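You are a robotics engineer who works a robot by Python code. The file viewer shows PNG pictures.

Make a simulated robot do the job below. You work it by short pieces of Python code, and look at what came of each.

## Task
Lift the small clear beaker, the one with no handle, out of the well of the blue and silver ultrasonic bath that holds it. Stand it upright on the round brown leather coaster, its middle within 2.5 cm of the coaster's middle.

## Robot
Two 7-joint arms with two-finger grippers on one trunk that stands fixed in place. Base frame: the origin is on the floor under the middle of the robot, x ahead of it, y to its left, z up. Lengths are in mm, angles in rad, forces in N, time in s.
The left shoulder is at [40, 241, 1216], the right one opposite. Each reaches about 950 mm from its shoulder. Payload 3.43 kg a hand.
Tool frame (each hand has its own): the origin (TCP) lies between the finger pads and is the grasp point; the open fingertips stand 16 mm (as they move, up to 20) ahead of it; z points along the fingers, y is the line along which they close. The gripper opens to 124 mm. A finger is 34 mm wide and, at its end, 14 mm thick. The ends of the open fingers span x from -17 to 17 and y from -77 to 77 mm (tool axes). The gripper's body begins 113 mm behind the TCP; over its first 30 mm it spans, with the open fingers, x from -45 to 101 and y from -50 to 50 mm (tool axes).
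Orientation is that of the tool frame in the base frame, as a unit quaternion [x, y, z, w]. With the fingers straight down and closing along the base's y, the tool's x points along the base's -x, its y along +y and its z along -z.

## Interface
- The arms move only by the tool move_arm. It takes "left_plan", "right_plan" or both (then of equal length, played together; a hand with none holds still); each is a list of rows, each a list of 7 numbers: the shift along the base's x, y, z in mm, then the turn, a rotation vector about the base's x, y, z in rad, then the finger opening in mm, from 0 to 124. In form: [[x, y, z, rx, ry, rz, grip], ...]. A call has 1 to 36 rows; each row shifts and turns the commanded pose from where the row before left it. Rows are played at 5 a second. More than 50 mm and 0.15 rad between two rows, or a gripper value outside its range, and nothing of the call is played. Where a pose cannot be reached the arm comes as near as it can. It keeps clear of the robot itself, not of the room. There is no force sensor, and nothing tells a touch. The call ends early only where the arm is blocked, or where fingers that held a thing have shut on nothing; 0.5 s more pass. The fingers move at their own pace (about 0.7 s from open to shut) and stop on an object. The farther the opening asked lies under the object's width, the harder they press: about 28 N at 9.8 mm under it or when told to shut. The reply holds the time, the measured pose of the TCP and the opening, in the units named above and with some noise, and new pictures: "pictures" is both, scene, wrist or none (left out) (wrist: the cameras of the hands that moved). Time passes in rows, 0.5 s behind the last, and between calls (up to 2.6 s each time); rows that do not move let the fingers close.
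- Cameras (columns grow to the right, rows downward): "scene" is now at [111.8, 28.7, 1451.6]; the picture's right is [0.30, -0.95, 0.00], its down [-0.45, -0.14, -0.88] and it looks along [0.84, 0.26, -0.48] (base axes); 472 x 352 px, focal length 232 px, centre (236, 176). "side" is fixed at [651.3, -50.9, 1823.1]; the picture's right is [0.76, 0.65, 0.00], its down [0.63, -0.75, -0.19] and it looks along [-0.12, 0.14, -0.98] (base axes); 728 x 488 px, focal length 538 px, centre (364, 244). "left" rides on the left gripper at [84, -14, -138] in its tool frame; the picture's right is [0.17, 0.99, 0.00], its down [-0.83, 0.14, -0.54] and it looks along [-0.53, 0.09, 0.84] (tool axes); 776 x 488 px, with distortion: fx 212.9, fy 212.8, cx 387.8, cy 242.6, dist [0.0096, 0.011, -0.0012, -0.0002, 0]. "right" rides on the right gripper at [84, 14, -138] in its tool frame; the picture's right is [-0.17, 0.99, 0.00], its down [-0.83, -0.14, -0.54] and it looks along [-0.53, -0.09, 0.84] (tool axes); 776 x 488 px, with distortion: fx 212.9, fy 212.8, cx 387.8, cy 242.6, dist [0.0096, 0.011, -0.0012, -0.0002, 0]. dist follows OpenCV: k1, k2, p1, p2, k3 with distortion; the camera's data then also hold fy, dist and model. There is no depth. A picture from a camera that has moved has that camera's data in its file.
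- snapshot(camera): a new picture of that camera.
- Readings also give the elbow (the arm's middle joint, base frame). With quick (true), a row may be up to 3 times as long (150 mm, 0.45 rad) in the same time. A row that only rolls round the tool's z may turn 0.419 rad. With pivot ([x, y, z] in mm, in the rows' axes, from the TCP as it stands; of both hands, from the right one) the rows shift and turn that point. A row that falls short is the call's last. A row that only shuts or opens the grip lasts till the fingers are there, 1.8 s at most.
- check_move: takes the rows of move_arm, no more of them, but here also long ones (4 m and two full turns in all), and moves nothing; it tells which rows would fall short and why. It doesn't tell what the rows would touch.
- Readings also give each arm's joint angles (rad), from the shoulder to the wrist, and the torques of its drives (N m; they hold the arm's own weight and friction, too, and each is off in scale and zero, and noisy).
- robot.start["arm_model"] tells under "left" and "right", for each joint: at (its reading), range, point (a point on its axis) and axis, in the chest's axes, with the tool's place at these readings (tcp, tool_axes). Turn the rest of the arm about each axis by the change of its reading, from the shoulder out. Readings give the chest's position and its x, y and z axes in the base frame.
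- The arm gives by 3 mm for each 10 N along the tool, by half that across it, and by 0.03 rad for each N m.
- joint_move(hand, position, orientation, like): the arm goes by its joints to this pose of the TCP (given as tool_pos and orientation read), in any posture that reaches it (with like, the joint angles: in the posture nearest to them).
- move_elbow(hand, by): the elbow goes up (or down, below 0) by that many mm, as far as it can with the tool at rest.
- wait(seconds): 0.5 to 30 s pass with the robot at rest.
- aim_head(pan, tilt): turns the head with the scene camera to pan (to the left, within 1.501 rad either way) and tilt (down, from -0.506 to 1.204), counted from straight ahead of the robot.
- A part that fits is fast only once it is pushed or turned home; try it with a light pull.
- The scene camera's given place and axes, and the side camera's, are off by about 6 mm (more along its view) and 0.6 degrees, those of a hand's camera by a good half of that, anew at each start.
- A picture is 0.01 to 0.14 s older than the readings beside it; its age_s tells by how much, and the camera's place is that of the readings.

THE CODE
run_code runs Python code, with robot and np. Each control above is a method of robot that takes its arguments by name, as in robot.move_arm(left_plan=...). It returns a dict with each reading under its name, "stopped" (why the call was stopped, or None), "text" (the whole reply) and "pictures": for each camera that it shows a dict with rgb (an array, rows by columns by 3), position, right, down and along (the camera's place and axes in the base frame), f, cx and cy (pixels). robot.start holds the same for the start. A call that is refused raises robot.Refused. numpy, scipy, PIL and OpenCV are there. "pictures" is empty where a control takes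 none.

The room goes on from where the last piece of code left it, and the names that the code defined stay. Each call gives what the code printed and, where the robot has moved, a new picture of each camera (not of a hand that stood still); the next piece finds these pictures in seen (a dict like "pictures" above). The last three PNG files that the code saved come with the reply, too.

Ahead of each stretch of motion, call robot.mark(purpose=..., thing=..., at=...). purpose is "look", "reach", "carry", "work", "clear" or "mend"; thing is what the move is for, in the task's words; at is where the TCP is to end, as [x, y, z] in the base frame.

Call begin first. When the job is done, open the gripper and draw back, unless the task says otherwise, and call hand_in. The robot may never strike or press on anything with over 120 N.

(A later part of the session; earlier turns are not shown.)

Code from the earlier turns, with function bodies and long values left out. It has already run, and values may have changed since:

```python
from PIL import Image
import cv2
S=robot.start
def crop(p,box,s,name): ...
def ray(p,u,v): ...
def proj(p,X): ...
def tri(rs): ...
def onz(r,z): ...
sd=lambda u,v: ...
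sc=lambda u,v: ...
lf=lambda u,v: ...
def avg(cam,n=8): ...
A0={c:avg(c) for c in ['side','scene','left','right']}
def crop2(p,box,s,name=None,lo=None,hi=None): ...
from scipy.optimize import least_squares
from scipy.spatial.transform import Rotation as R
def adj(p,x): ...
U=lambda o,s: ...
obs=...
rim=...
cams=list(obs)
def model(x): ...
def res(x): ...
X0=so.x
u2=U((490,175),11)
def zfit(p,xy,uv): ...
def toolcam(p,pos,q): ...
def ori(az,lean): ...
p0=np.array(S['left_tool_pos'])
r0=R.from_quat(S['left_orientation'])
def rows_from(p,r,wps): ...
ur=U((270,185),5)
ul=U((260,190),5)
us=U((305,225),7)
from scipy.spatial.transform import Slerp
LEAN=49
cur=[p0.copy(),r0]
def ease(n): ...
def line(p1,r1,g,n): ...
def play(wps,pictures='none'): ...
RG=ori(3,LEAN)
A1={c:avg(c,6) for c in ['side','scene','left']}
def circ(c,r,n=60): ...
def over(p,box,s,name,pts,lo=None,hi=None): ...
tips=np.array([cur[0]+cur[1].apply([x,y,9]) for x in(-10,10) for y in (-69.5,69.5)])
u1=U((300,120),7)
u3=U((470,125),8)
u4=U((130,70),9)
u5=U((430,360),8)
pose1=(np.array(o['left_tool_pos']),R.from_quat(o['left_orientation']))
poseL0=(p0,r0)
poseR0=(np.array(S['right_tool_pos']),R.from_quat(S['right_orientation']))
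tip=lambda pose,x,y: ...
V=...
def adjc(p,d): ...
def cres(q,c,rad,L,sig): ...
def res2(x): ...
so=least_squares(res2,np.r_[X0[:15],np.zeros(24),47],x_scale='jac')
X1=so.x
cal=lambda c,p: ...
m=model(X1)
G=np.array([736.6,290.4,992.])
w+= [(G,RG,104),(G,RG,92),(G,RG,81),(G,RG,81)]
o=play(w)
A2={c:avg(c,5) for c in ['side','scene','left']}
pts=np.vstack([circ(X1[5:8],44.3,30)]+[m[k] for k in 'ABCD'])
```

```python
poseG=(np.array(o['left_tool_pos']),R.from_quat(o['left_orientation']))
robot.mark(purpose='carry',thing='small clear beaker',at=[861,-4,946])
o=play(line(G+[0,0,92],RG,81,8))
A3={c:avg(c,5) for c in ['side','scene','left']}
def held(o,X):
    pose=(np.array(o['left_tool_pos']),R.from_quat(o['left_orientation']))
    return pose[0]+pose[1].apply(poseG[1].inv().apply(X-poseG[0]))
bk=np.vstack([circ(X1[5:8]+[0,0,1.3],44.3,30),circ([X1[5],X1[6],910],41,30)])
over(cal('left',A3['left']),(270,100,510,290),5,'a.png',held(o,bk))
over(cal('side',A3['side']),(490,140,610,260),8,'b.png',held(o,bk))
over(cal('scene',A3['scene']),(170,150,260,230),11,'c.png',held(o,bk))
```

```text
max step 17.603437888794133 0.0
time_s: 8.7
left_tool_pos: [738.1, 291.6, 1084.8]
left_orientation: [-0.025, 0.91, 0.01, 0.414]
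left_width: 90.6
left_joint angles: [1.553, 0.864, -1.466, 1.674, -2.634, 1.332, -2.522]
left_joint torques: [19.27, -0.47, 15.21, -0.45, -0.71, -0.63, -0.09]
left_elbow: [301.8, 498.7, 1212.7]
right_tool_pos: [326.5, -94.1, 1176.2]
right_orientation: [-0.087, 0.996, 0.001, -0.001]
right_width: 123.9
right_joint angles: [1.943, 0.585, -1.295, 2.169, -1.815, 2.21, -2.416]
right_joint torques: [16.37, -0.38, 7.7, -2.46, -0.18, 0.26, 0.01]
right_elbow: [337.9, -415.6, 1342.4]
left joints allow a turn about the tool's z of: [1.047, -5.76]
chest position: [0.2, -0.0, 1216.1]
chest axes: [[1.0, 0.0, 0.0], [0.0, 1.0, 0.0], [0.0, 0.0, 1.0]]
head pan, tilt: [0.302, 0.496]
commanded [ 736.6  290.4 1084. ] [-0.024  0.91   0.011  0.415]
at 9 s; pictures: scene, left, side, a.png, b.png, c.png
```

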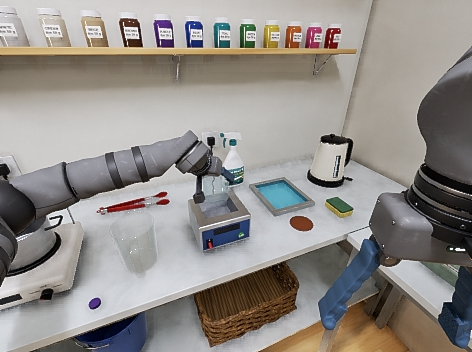

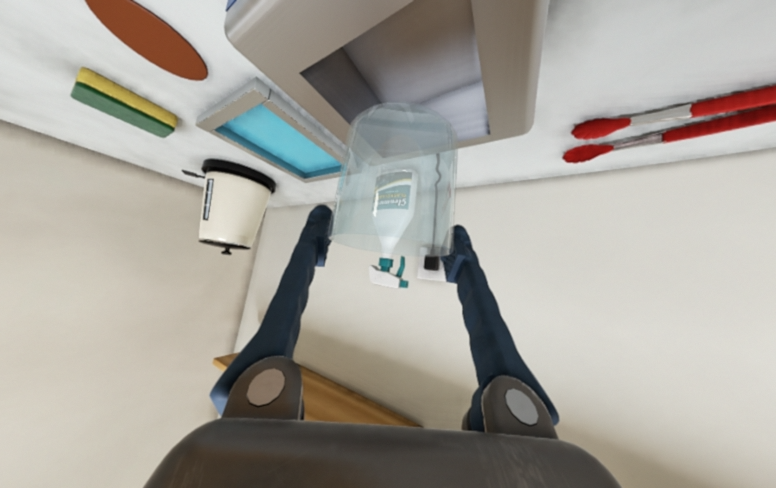

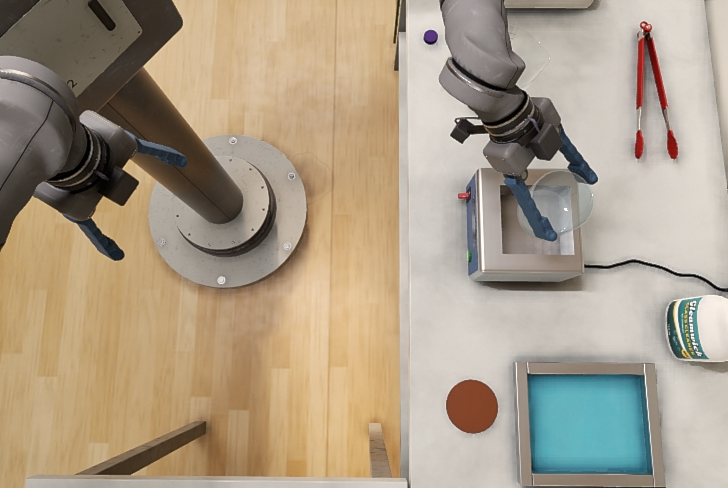

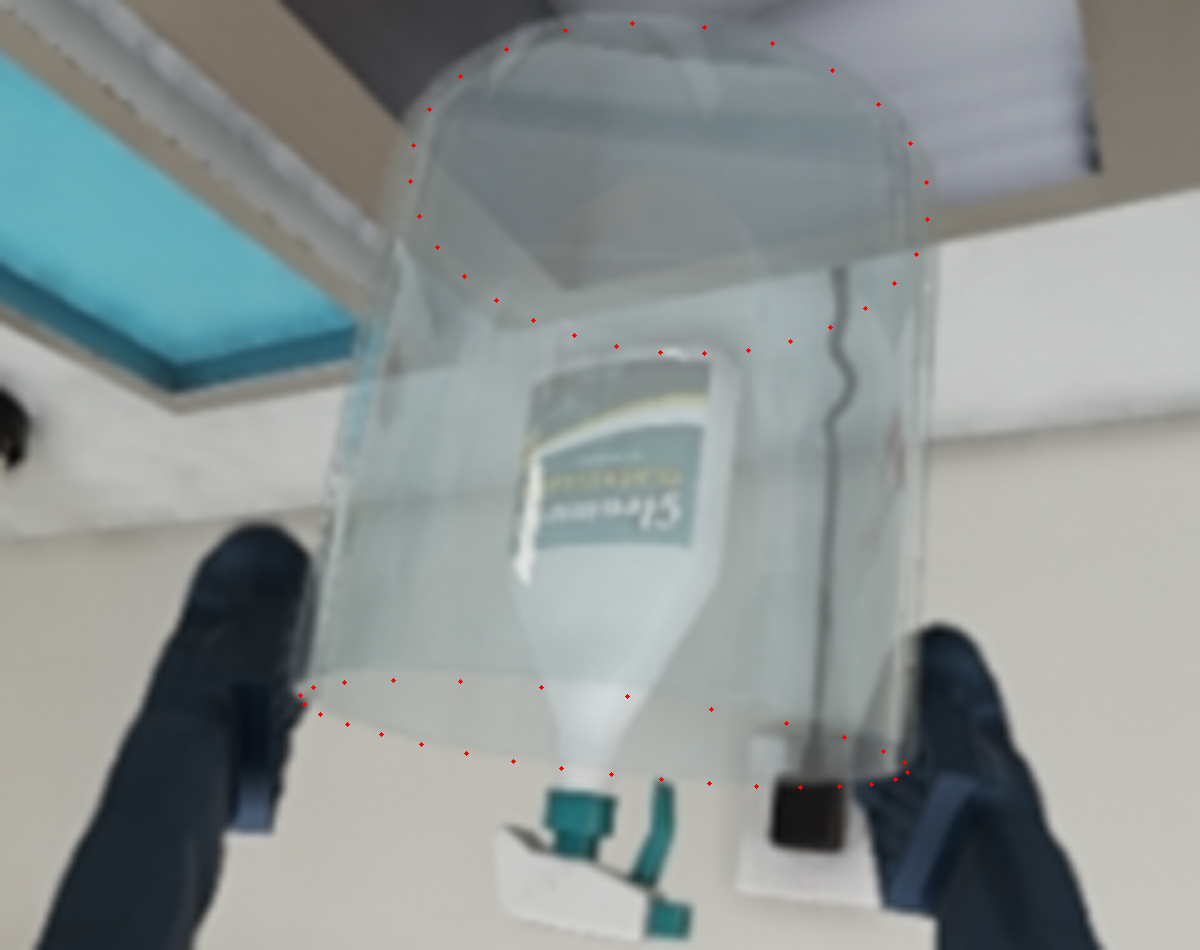

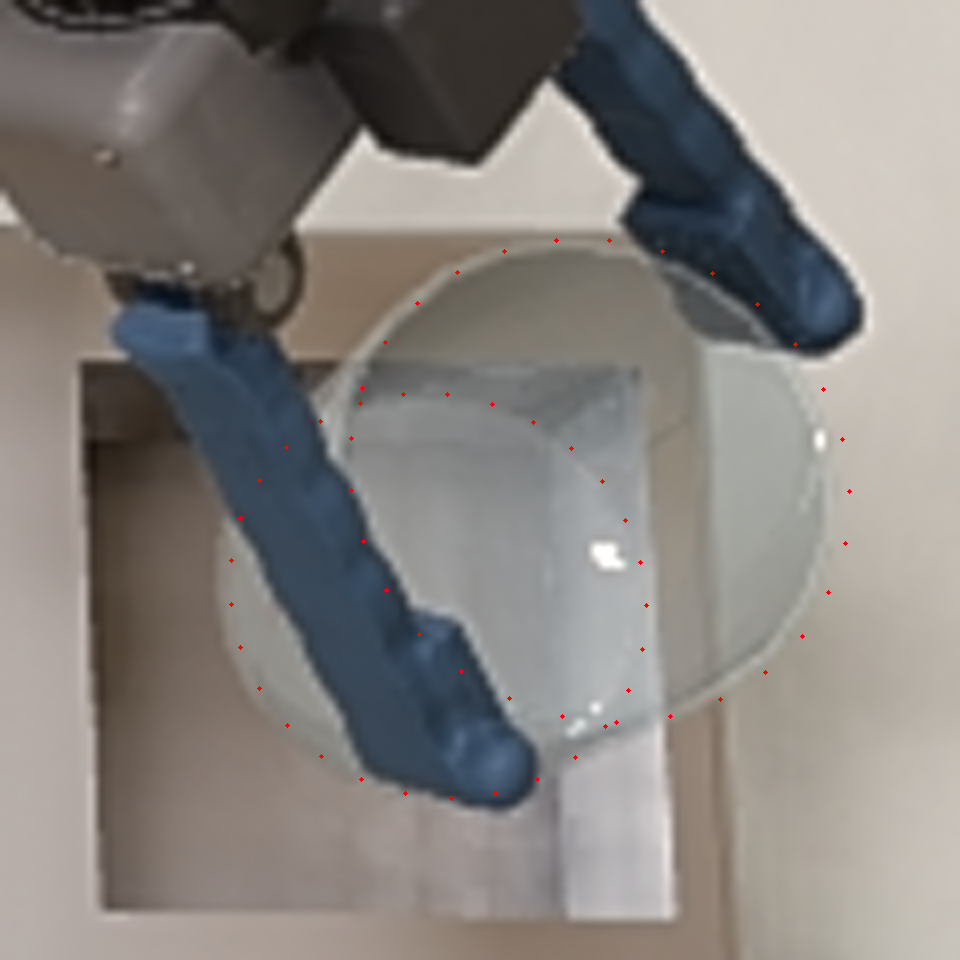

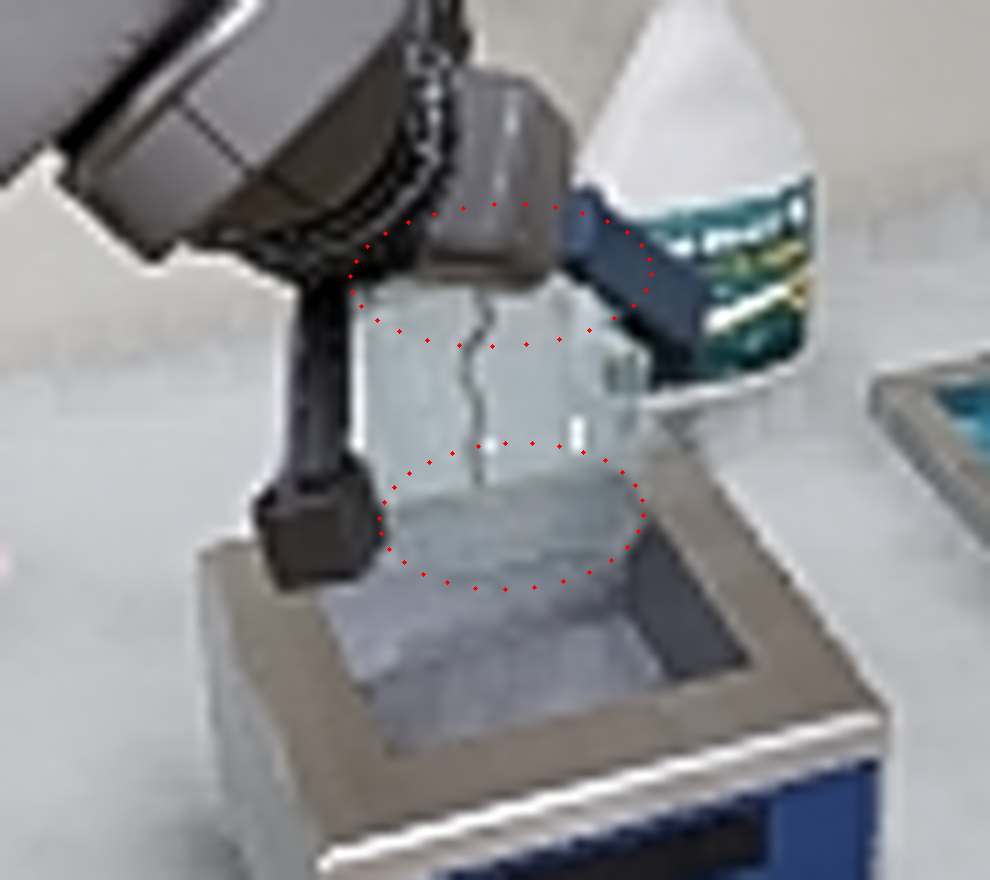

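```python
RP=ori(-13,LEAN);T=np.array([861.,-4.4,960.])
a=cur[0].copy();n=18;sl=Slerp([0,1],R.concatenate([cur[1],RP]));w=[]
sm=lambda t:0.5-0.5*np.cos(np.pi*np.clip(t,0,1))
for t in np.arange(1,n+1)/n:
    s=sm(t/0.8);h=sm((t-0.38)/0.62)
    w.append((np.r_[a[:2]+(T[:2]-a[:2])*s,a[2]+(T[2]-a[2])*h],sl(s),81))
robot.mark(purpose='carry',thing='small clear beaker',at=[861,-4,946])
o=play(w)
A4={c:avg(c,5) for c in ['side','scene','left']}
pp=np.vstack([held(o,bk),circ(X1[9:12],X1[39],30)])
over(cal('left',A4['left']),(290,85,490,275),5,'a.png',pp)
over(cal('side',A4['side']),(425,345,545,465),8,'b.png',pp)
over(cal('scene',A4['scene']),(265,175,345,245),12,'c.png',pp)
```

```text
max step 34.90804348499952 0.030336274940831555
time_s: 12.9
left_tool_pos: [861.4, -5.7, 960.1]
left_orientation: [0.102, 0.904, -0.045, 0.413]
left_width: 90.6
left_joint angles: [1.436, 0.019, -1.613, 0.686, -2.37, 0.824, -2.632]
left_joint torques: [24.93, -0.65, 9.28, -0.08, -0.51, -0.72, -0.1]
left_elbow: [401.8, 218.5, 1167.0]
right_tool_pos: [326.5, -94.1, 1176.2]
right_orientation: [-0.087, 0.996, 0.001, -0.001]
right_width: 123.9
right_joint angles: [1.943, 0.585, -1.295, 2.169, -1.815, 2.21, -2.416]
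right_joint torques: [16.5, -0.36, 7.76, -2.63, -0.2, 0.27, 0.02]
right_elbow: [337.9, -415.6, 1342.4]
left joints allow a turn about the tool's z of: [0.524, -5.934]
chest position: [0.2, -0.0, 1216.1]
chest axes: [[1.0, 0.0, 0.0], [0.0, 1.0, 0.0], [0.0, 0.0, 1.0]]
head pan, tilt: [0.302, 0.496]
commanded [861.   -4.4 960. ] [ 0.103  0.904 -0.047  0.412]
at 13 s; pictures: scene, left, side, a.png, b.png, c.png
```

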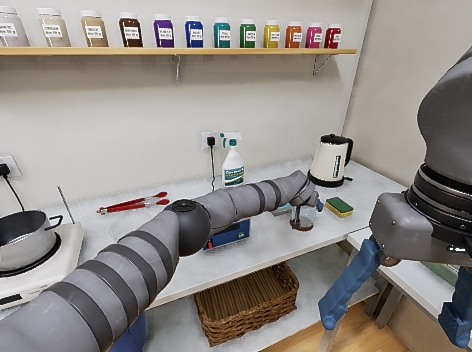

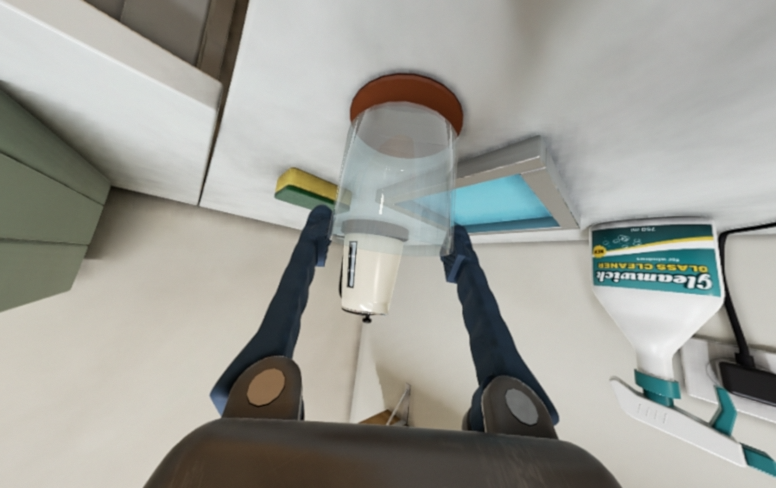

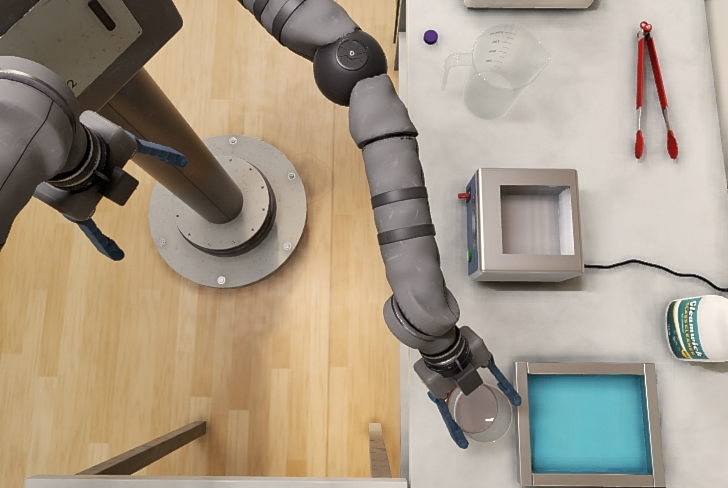

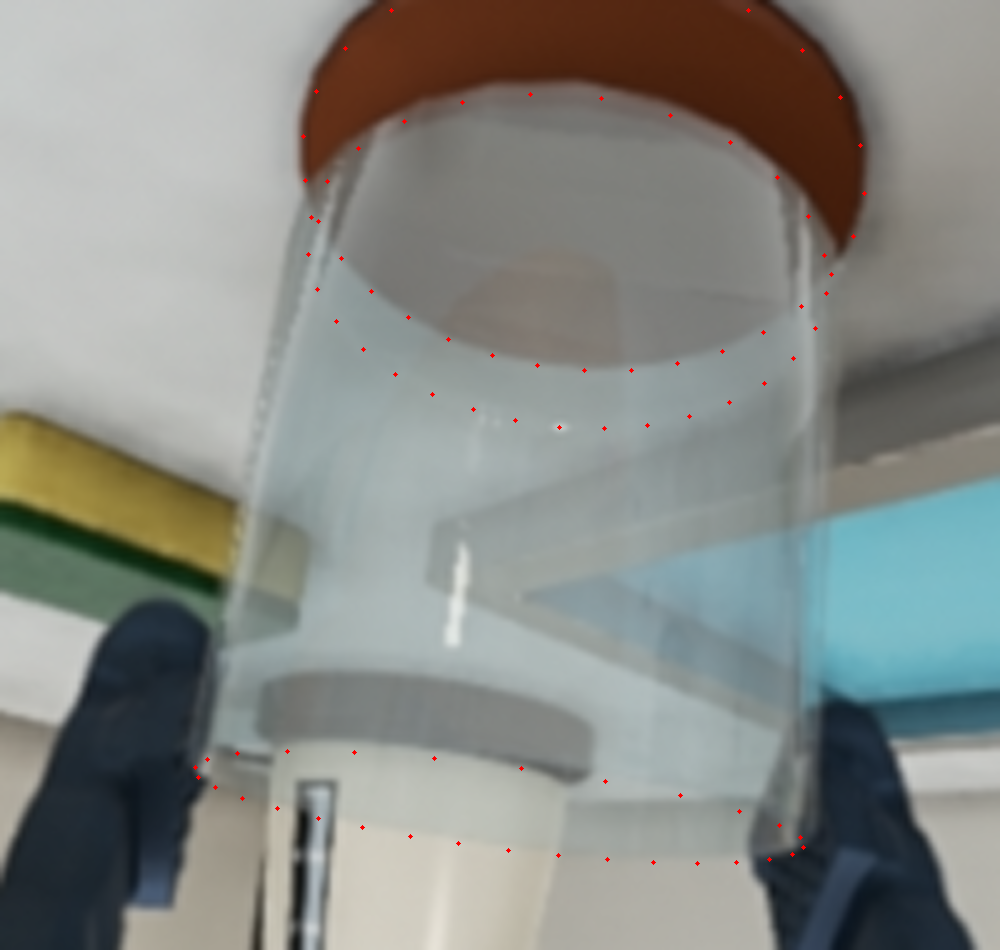

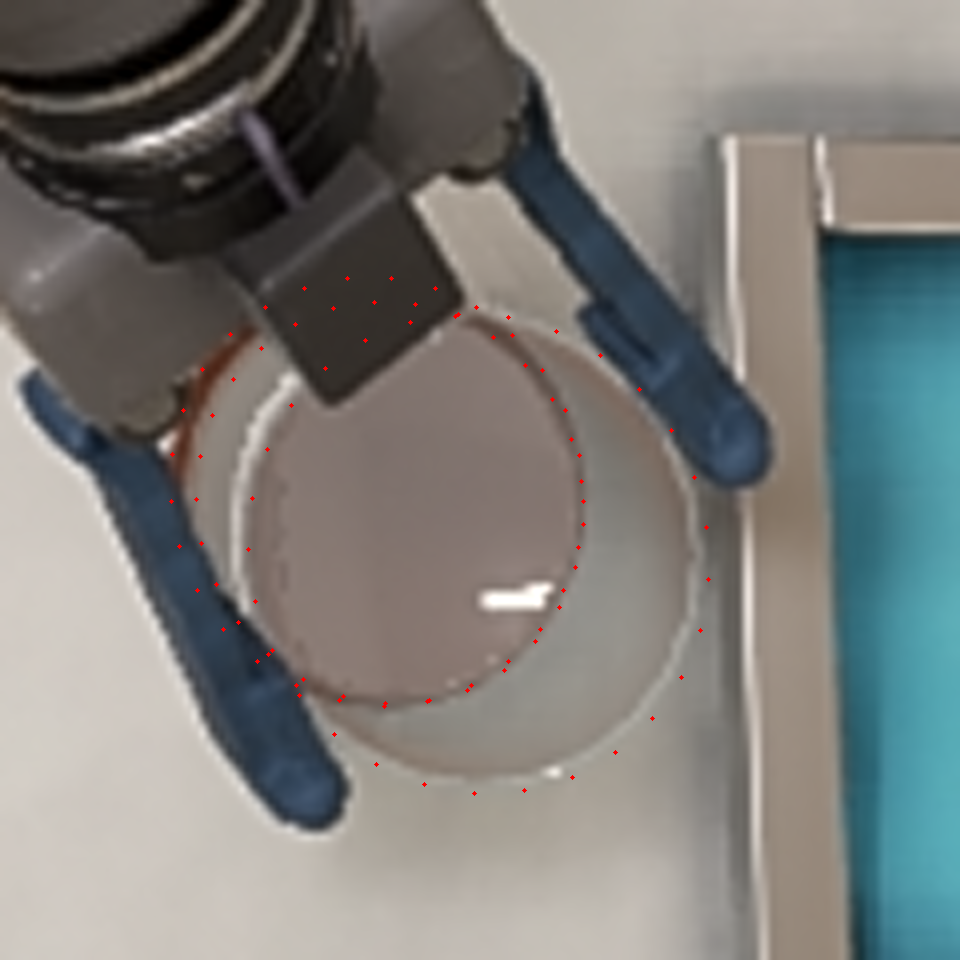

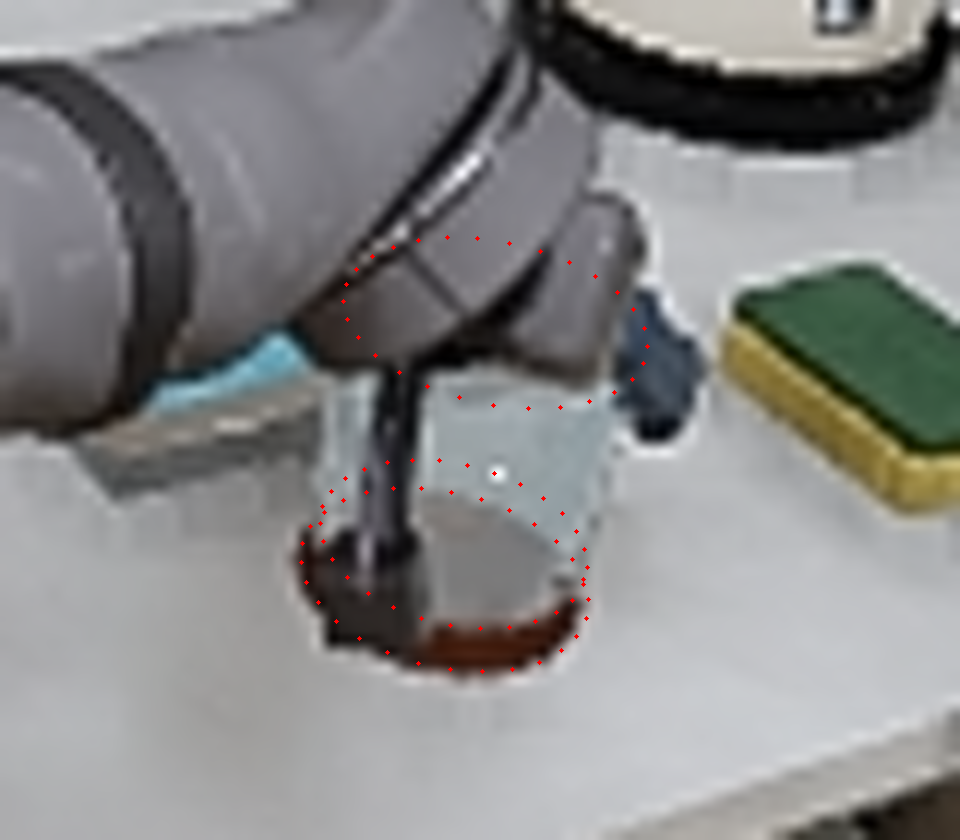

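```python
T2=np.array([862.,-4.4,945.3])
robot.mark(purpose='carry',thing='small clear beaker',at=T2.tolist())
o=play(line(T2,RP,81,5))
A5={c:avg(c,5) for c in ['side','scene','left']}
pp=np.vstack([held(o,bk),circ(X1[9:12],X1[39],30)])
over(cal('left',A5['left']),(290,85,490,275),5,'a.png',pp)
crop2(A5['scene'],(265,175,345,245),12,'c.png');
```

```text
max step 4.553048467298749 1.1210126175528405e-16
time_s: 14.3
left_tool_pos: [861.6, -4.8, 947.1]
left_orientation: [0.102, 0.903, -0.047, 0.414]
left_width: 90.6
left_joint angles: [1.415, 0.003, -1.611, 0.651, -2.365, 0.794, -2.634]
left_joint torques: [21.71, -0.97, 7.31, 0.44, -0.28, -0.03, -0.04]
left_elbow: [403.0, 210.8, 1158.6]
right_tool_pos: [326.3, -94.1, 1176.2]
right_orientation: [-0.087, 0.996, 0.001, 0.0]
right_width: 123.9
right_joint angles: [1.943, 0.585, -1.295, 2.169, -1.815, 2.21, -2.416]
right_joint torques: [16.26, -0.56, 7.76, -2.37, -0.21, 0.27, 0.04]
right_elbow: [337.9, -415.6, 1342.4]
left joints allow a turn about the tool's z of: [0.349, -5.934]
chest position: [0.1, -0.0, 1216.1]
chest axes: [[1.0, 0.0, 0.0001], [0.0, 1.0, 0.0], [-0.0001, 0.0, 1.0]]
head pan, tilt: [0.302, 0.496]
commanded [862.   -4.4 945.3] [ 0.103  0.904 -0.047  0.412]
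at 14 s; pictures: scene, left, side, a.png, c.png
```

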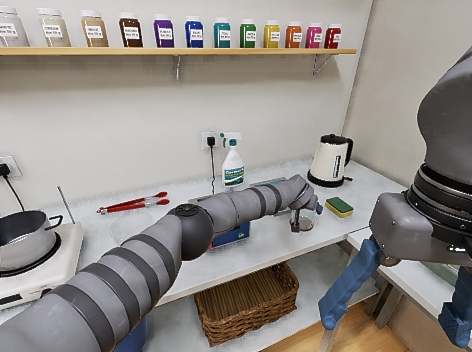

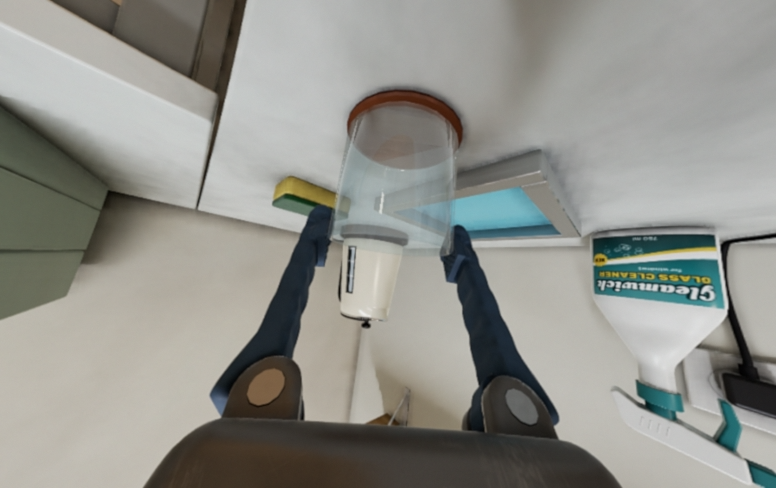

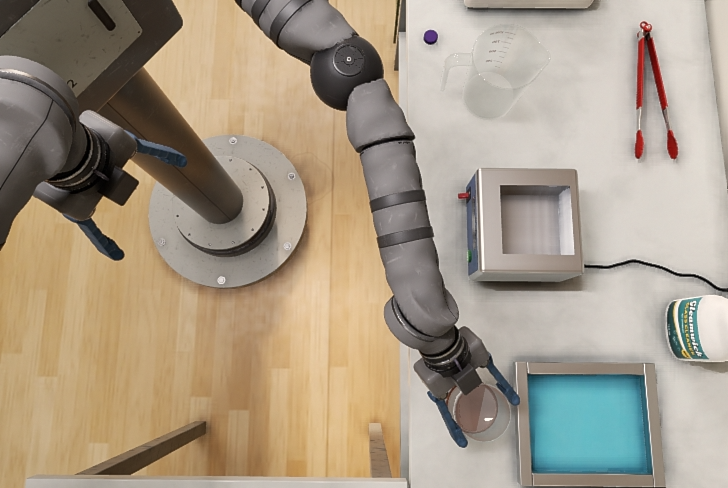

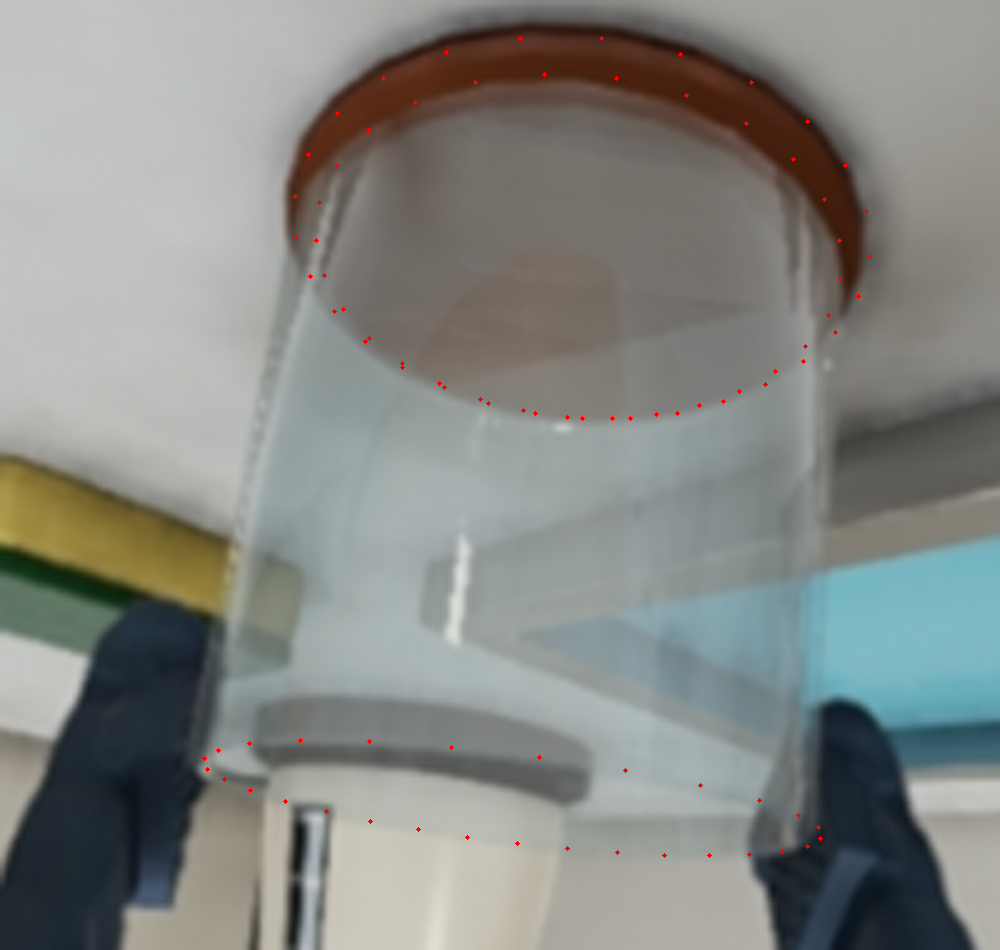

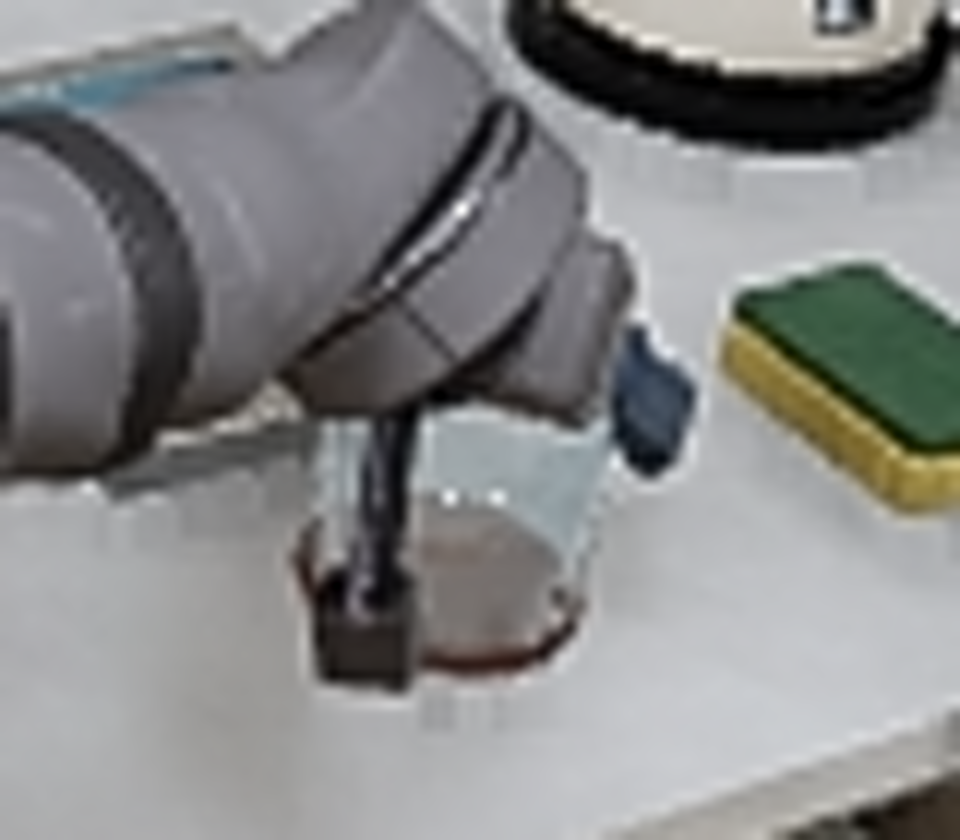

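```python
E=T2-120*RP.apply([0,0,1])+[0,0,45]
robot.mark(purpose='clear',thing='small clear beaker',at=E.tolist())
w=[(T2,RP,98),(T2,RP,124)]+line(E,RP,124,9)
o=play(w)
A6={c:avg(c,5) for c in ['side','scene','left']}
C=X1[9:12];pp=np.vstack([circ(C+[0,0,85],44.3,30),circ(C,X1[39],30)])
over(cal('left',A6['left']),(320,55,490,200),6,'a.png',pp)
over(cal('side',A6['side']),(425,355,535,465),8,'b.png',pp)
over(cal('scene',A6['scene']),(265,175,345,245),12,'c.png',pp)
d=np.abs(A6['side']['rgb']-A0['side']['rgb']).mean(2)
for n,b in dict(bath=(455,165,500,285),jug=(440,20,555,120),tongs=(630,20,685,165),frame=(525,360,665,488),bottle=(665,290,728,365)).items(): print(n,d[b[1]:b[3],b[0]:b[2]].mean())
```

```text
max step 26.62567248532481 0.0
time_s: 17.6
left_tool_pos: [774.7, 14.7, 1069.8]
left_orientation: [0.101, 0.904, -0.047, 0.413]
left_width: 123.8
left_joint angles: [1.653, 0.316, -1.662, 1.354, -2.512, 1.157, -2.409]
left_joint torques: [22.14, 0.24, 13.43, -0.83, -0.72, -0.44, -0.03]
left_elbow: [397.4, 327.6, 1241.2]
right_tool_pos: [326.5, -94.2, 1176.2]
right_orientation: [-0.087, 0.996, 0.001, -0.001]
right_width: 123.9
right_joint angles: [1.943, 0.585, -1.295, 2.169, -1.815, 2.21, -2.416]
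right_joint torques: [16.94, -0.81, 7.66, -2.61, -0.25, 0.33, 0.03]
right_elbow: [337.9, -415.6, 1342.4]
left joints allow a turn about the tool's z of: [1.047, -5.76]
chest position: [0.2, -0.0, 1216.1]
chest axes: [[1.0, 0.0, 0.0], [0.0, 1.0, 0.0], [0.0, 0.0, 1.0]]
head pan, tilt: [0.302, 0.496]
commanded [ 773.756   15.973 1069.027] [ 0.103  0.904 -0.047  0.412]
bath 9.578624999999999
jug 10.908036231884058
tongs 0.653417972831766
frame 1.50974609375
bottle 0.6271552028218697
at 18 s; pictures: scene, left, side, a.png, b.png, c.png
```

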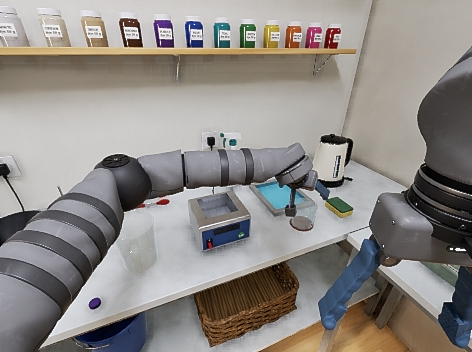

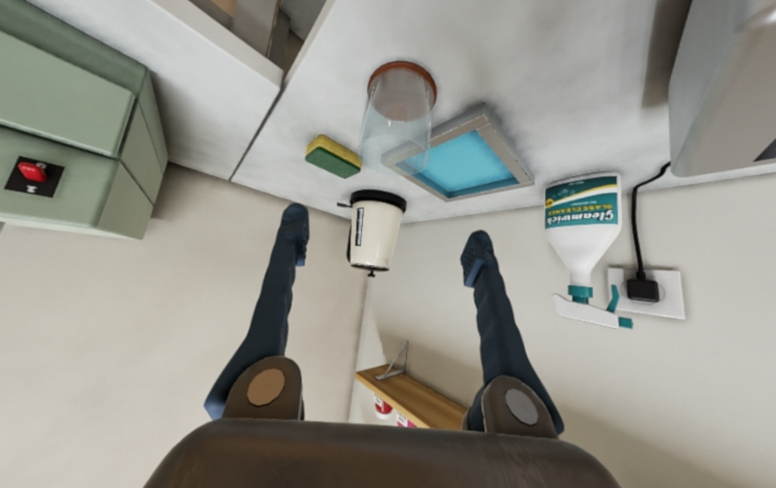

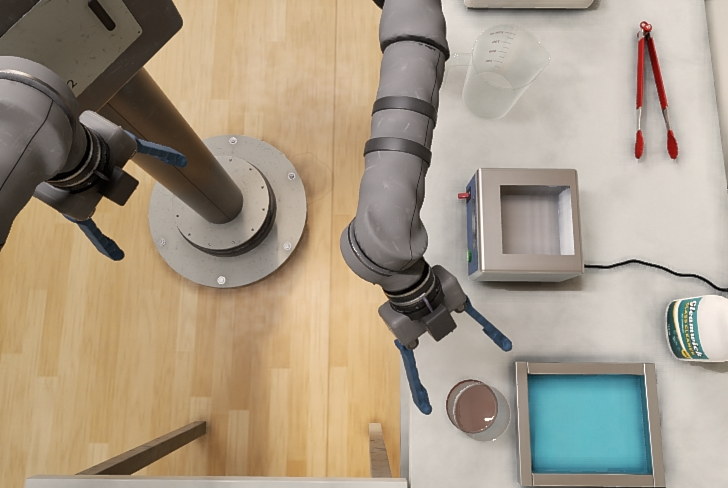

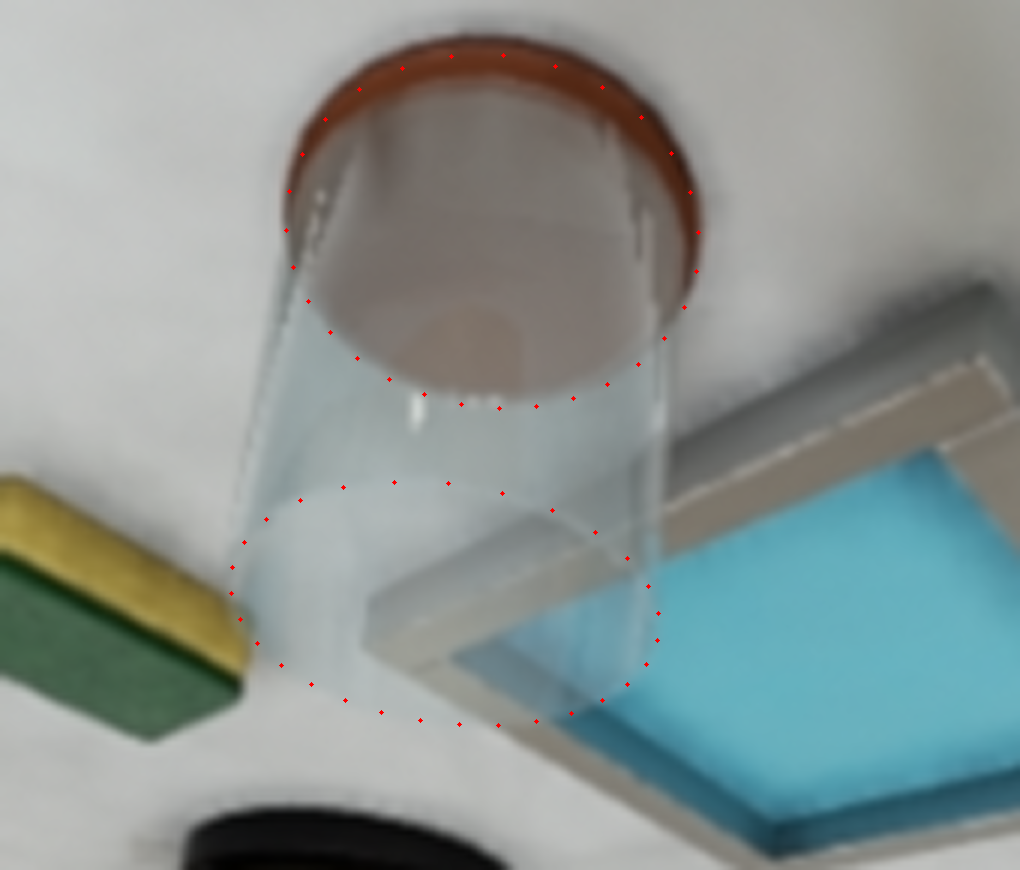

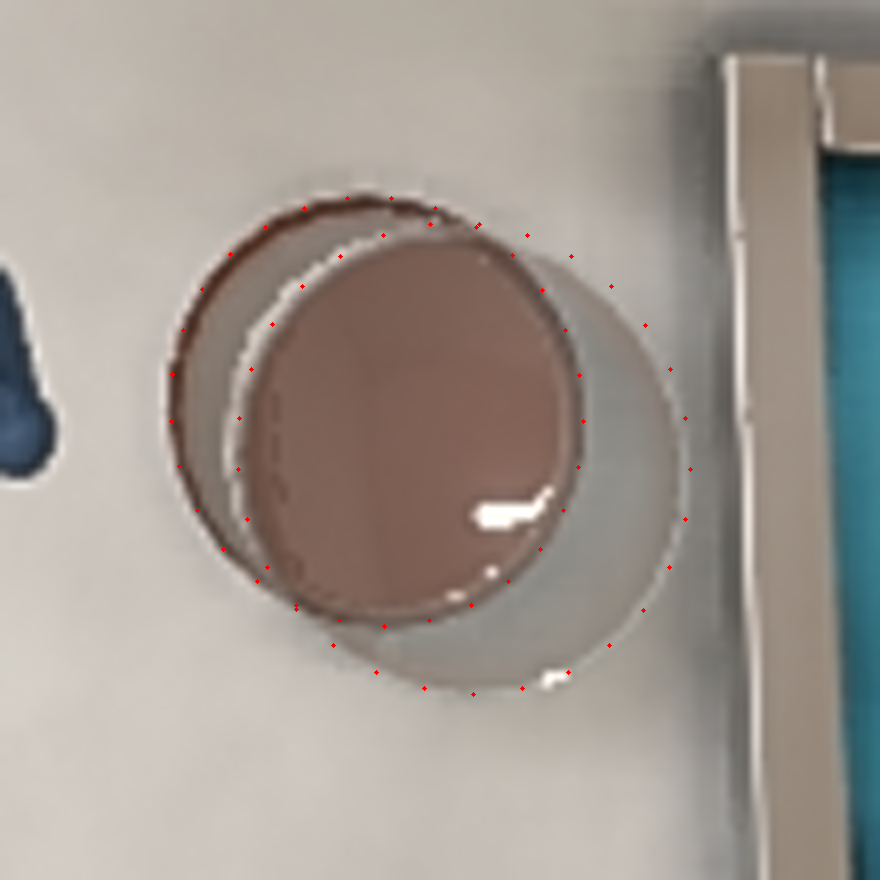

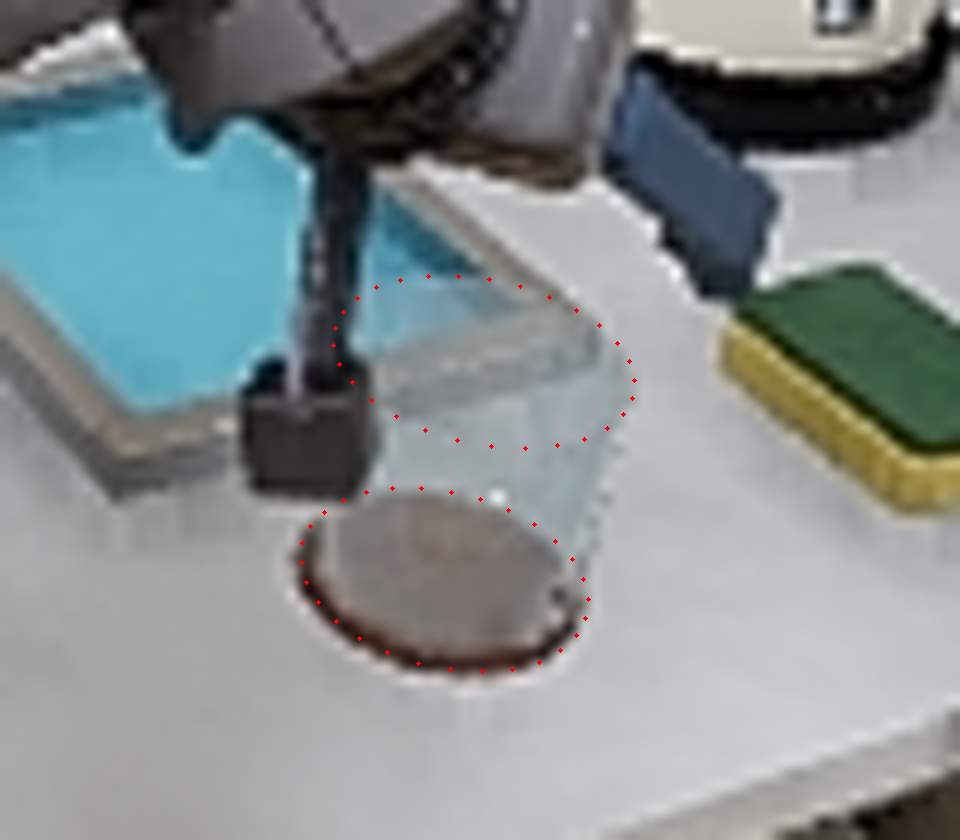

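```python
b=(435,10,595,295)
Image.fromarray(np.hstack([crop2(A0['side'],b,4),crop2(A6['side'],b,4)])).save('a.png')
```

```text
at 18 s; pictures: a.png
```

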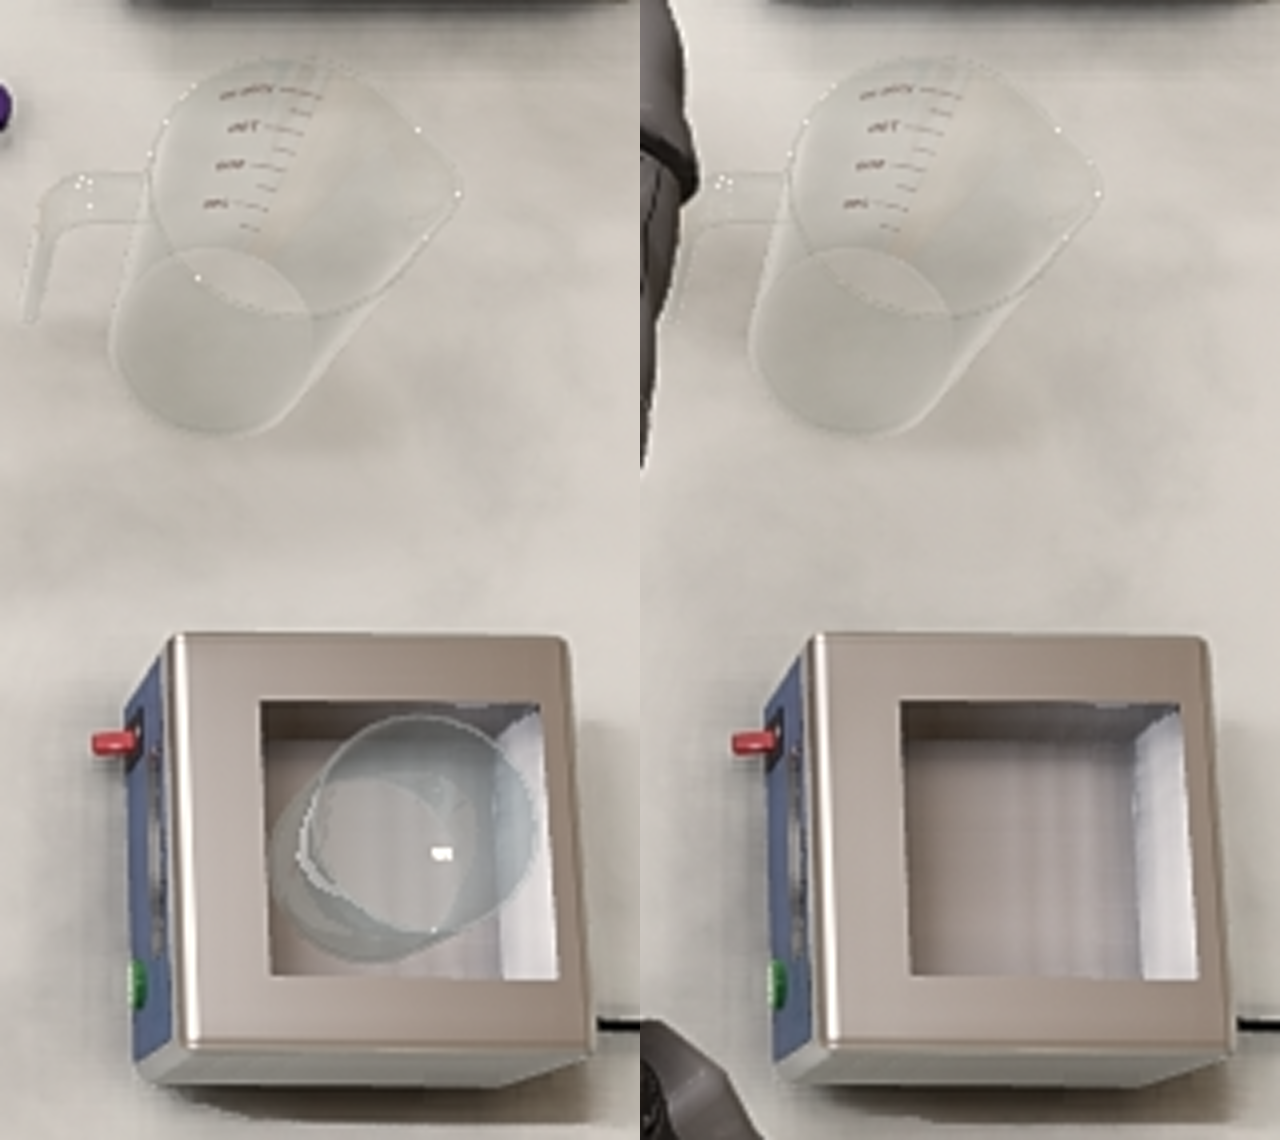

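Request:
hand_in()

```text
Handed in.
```

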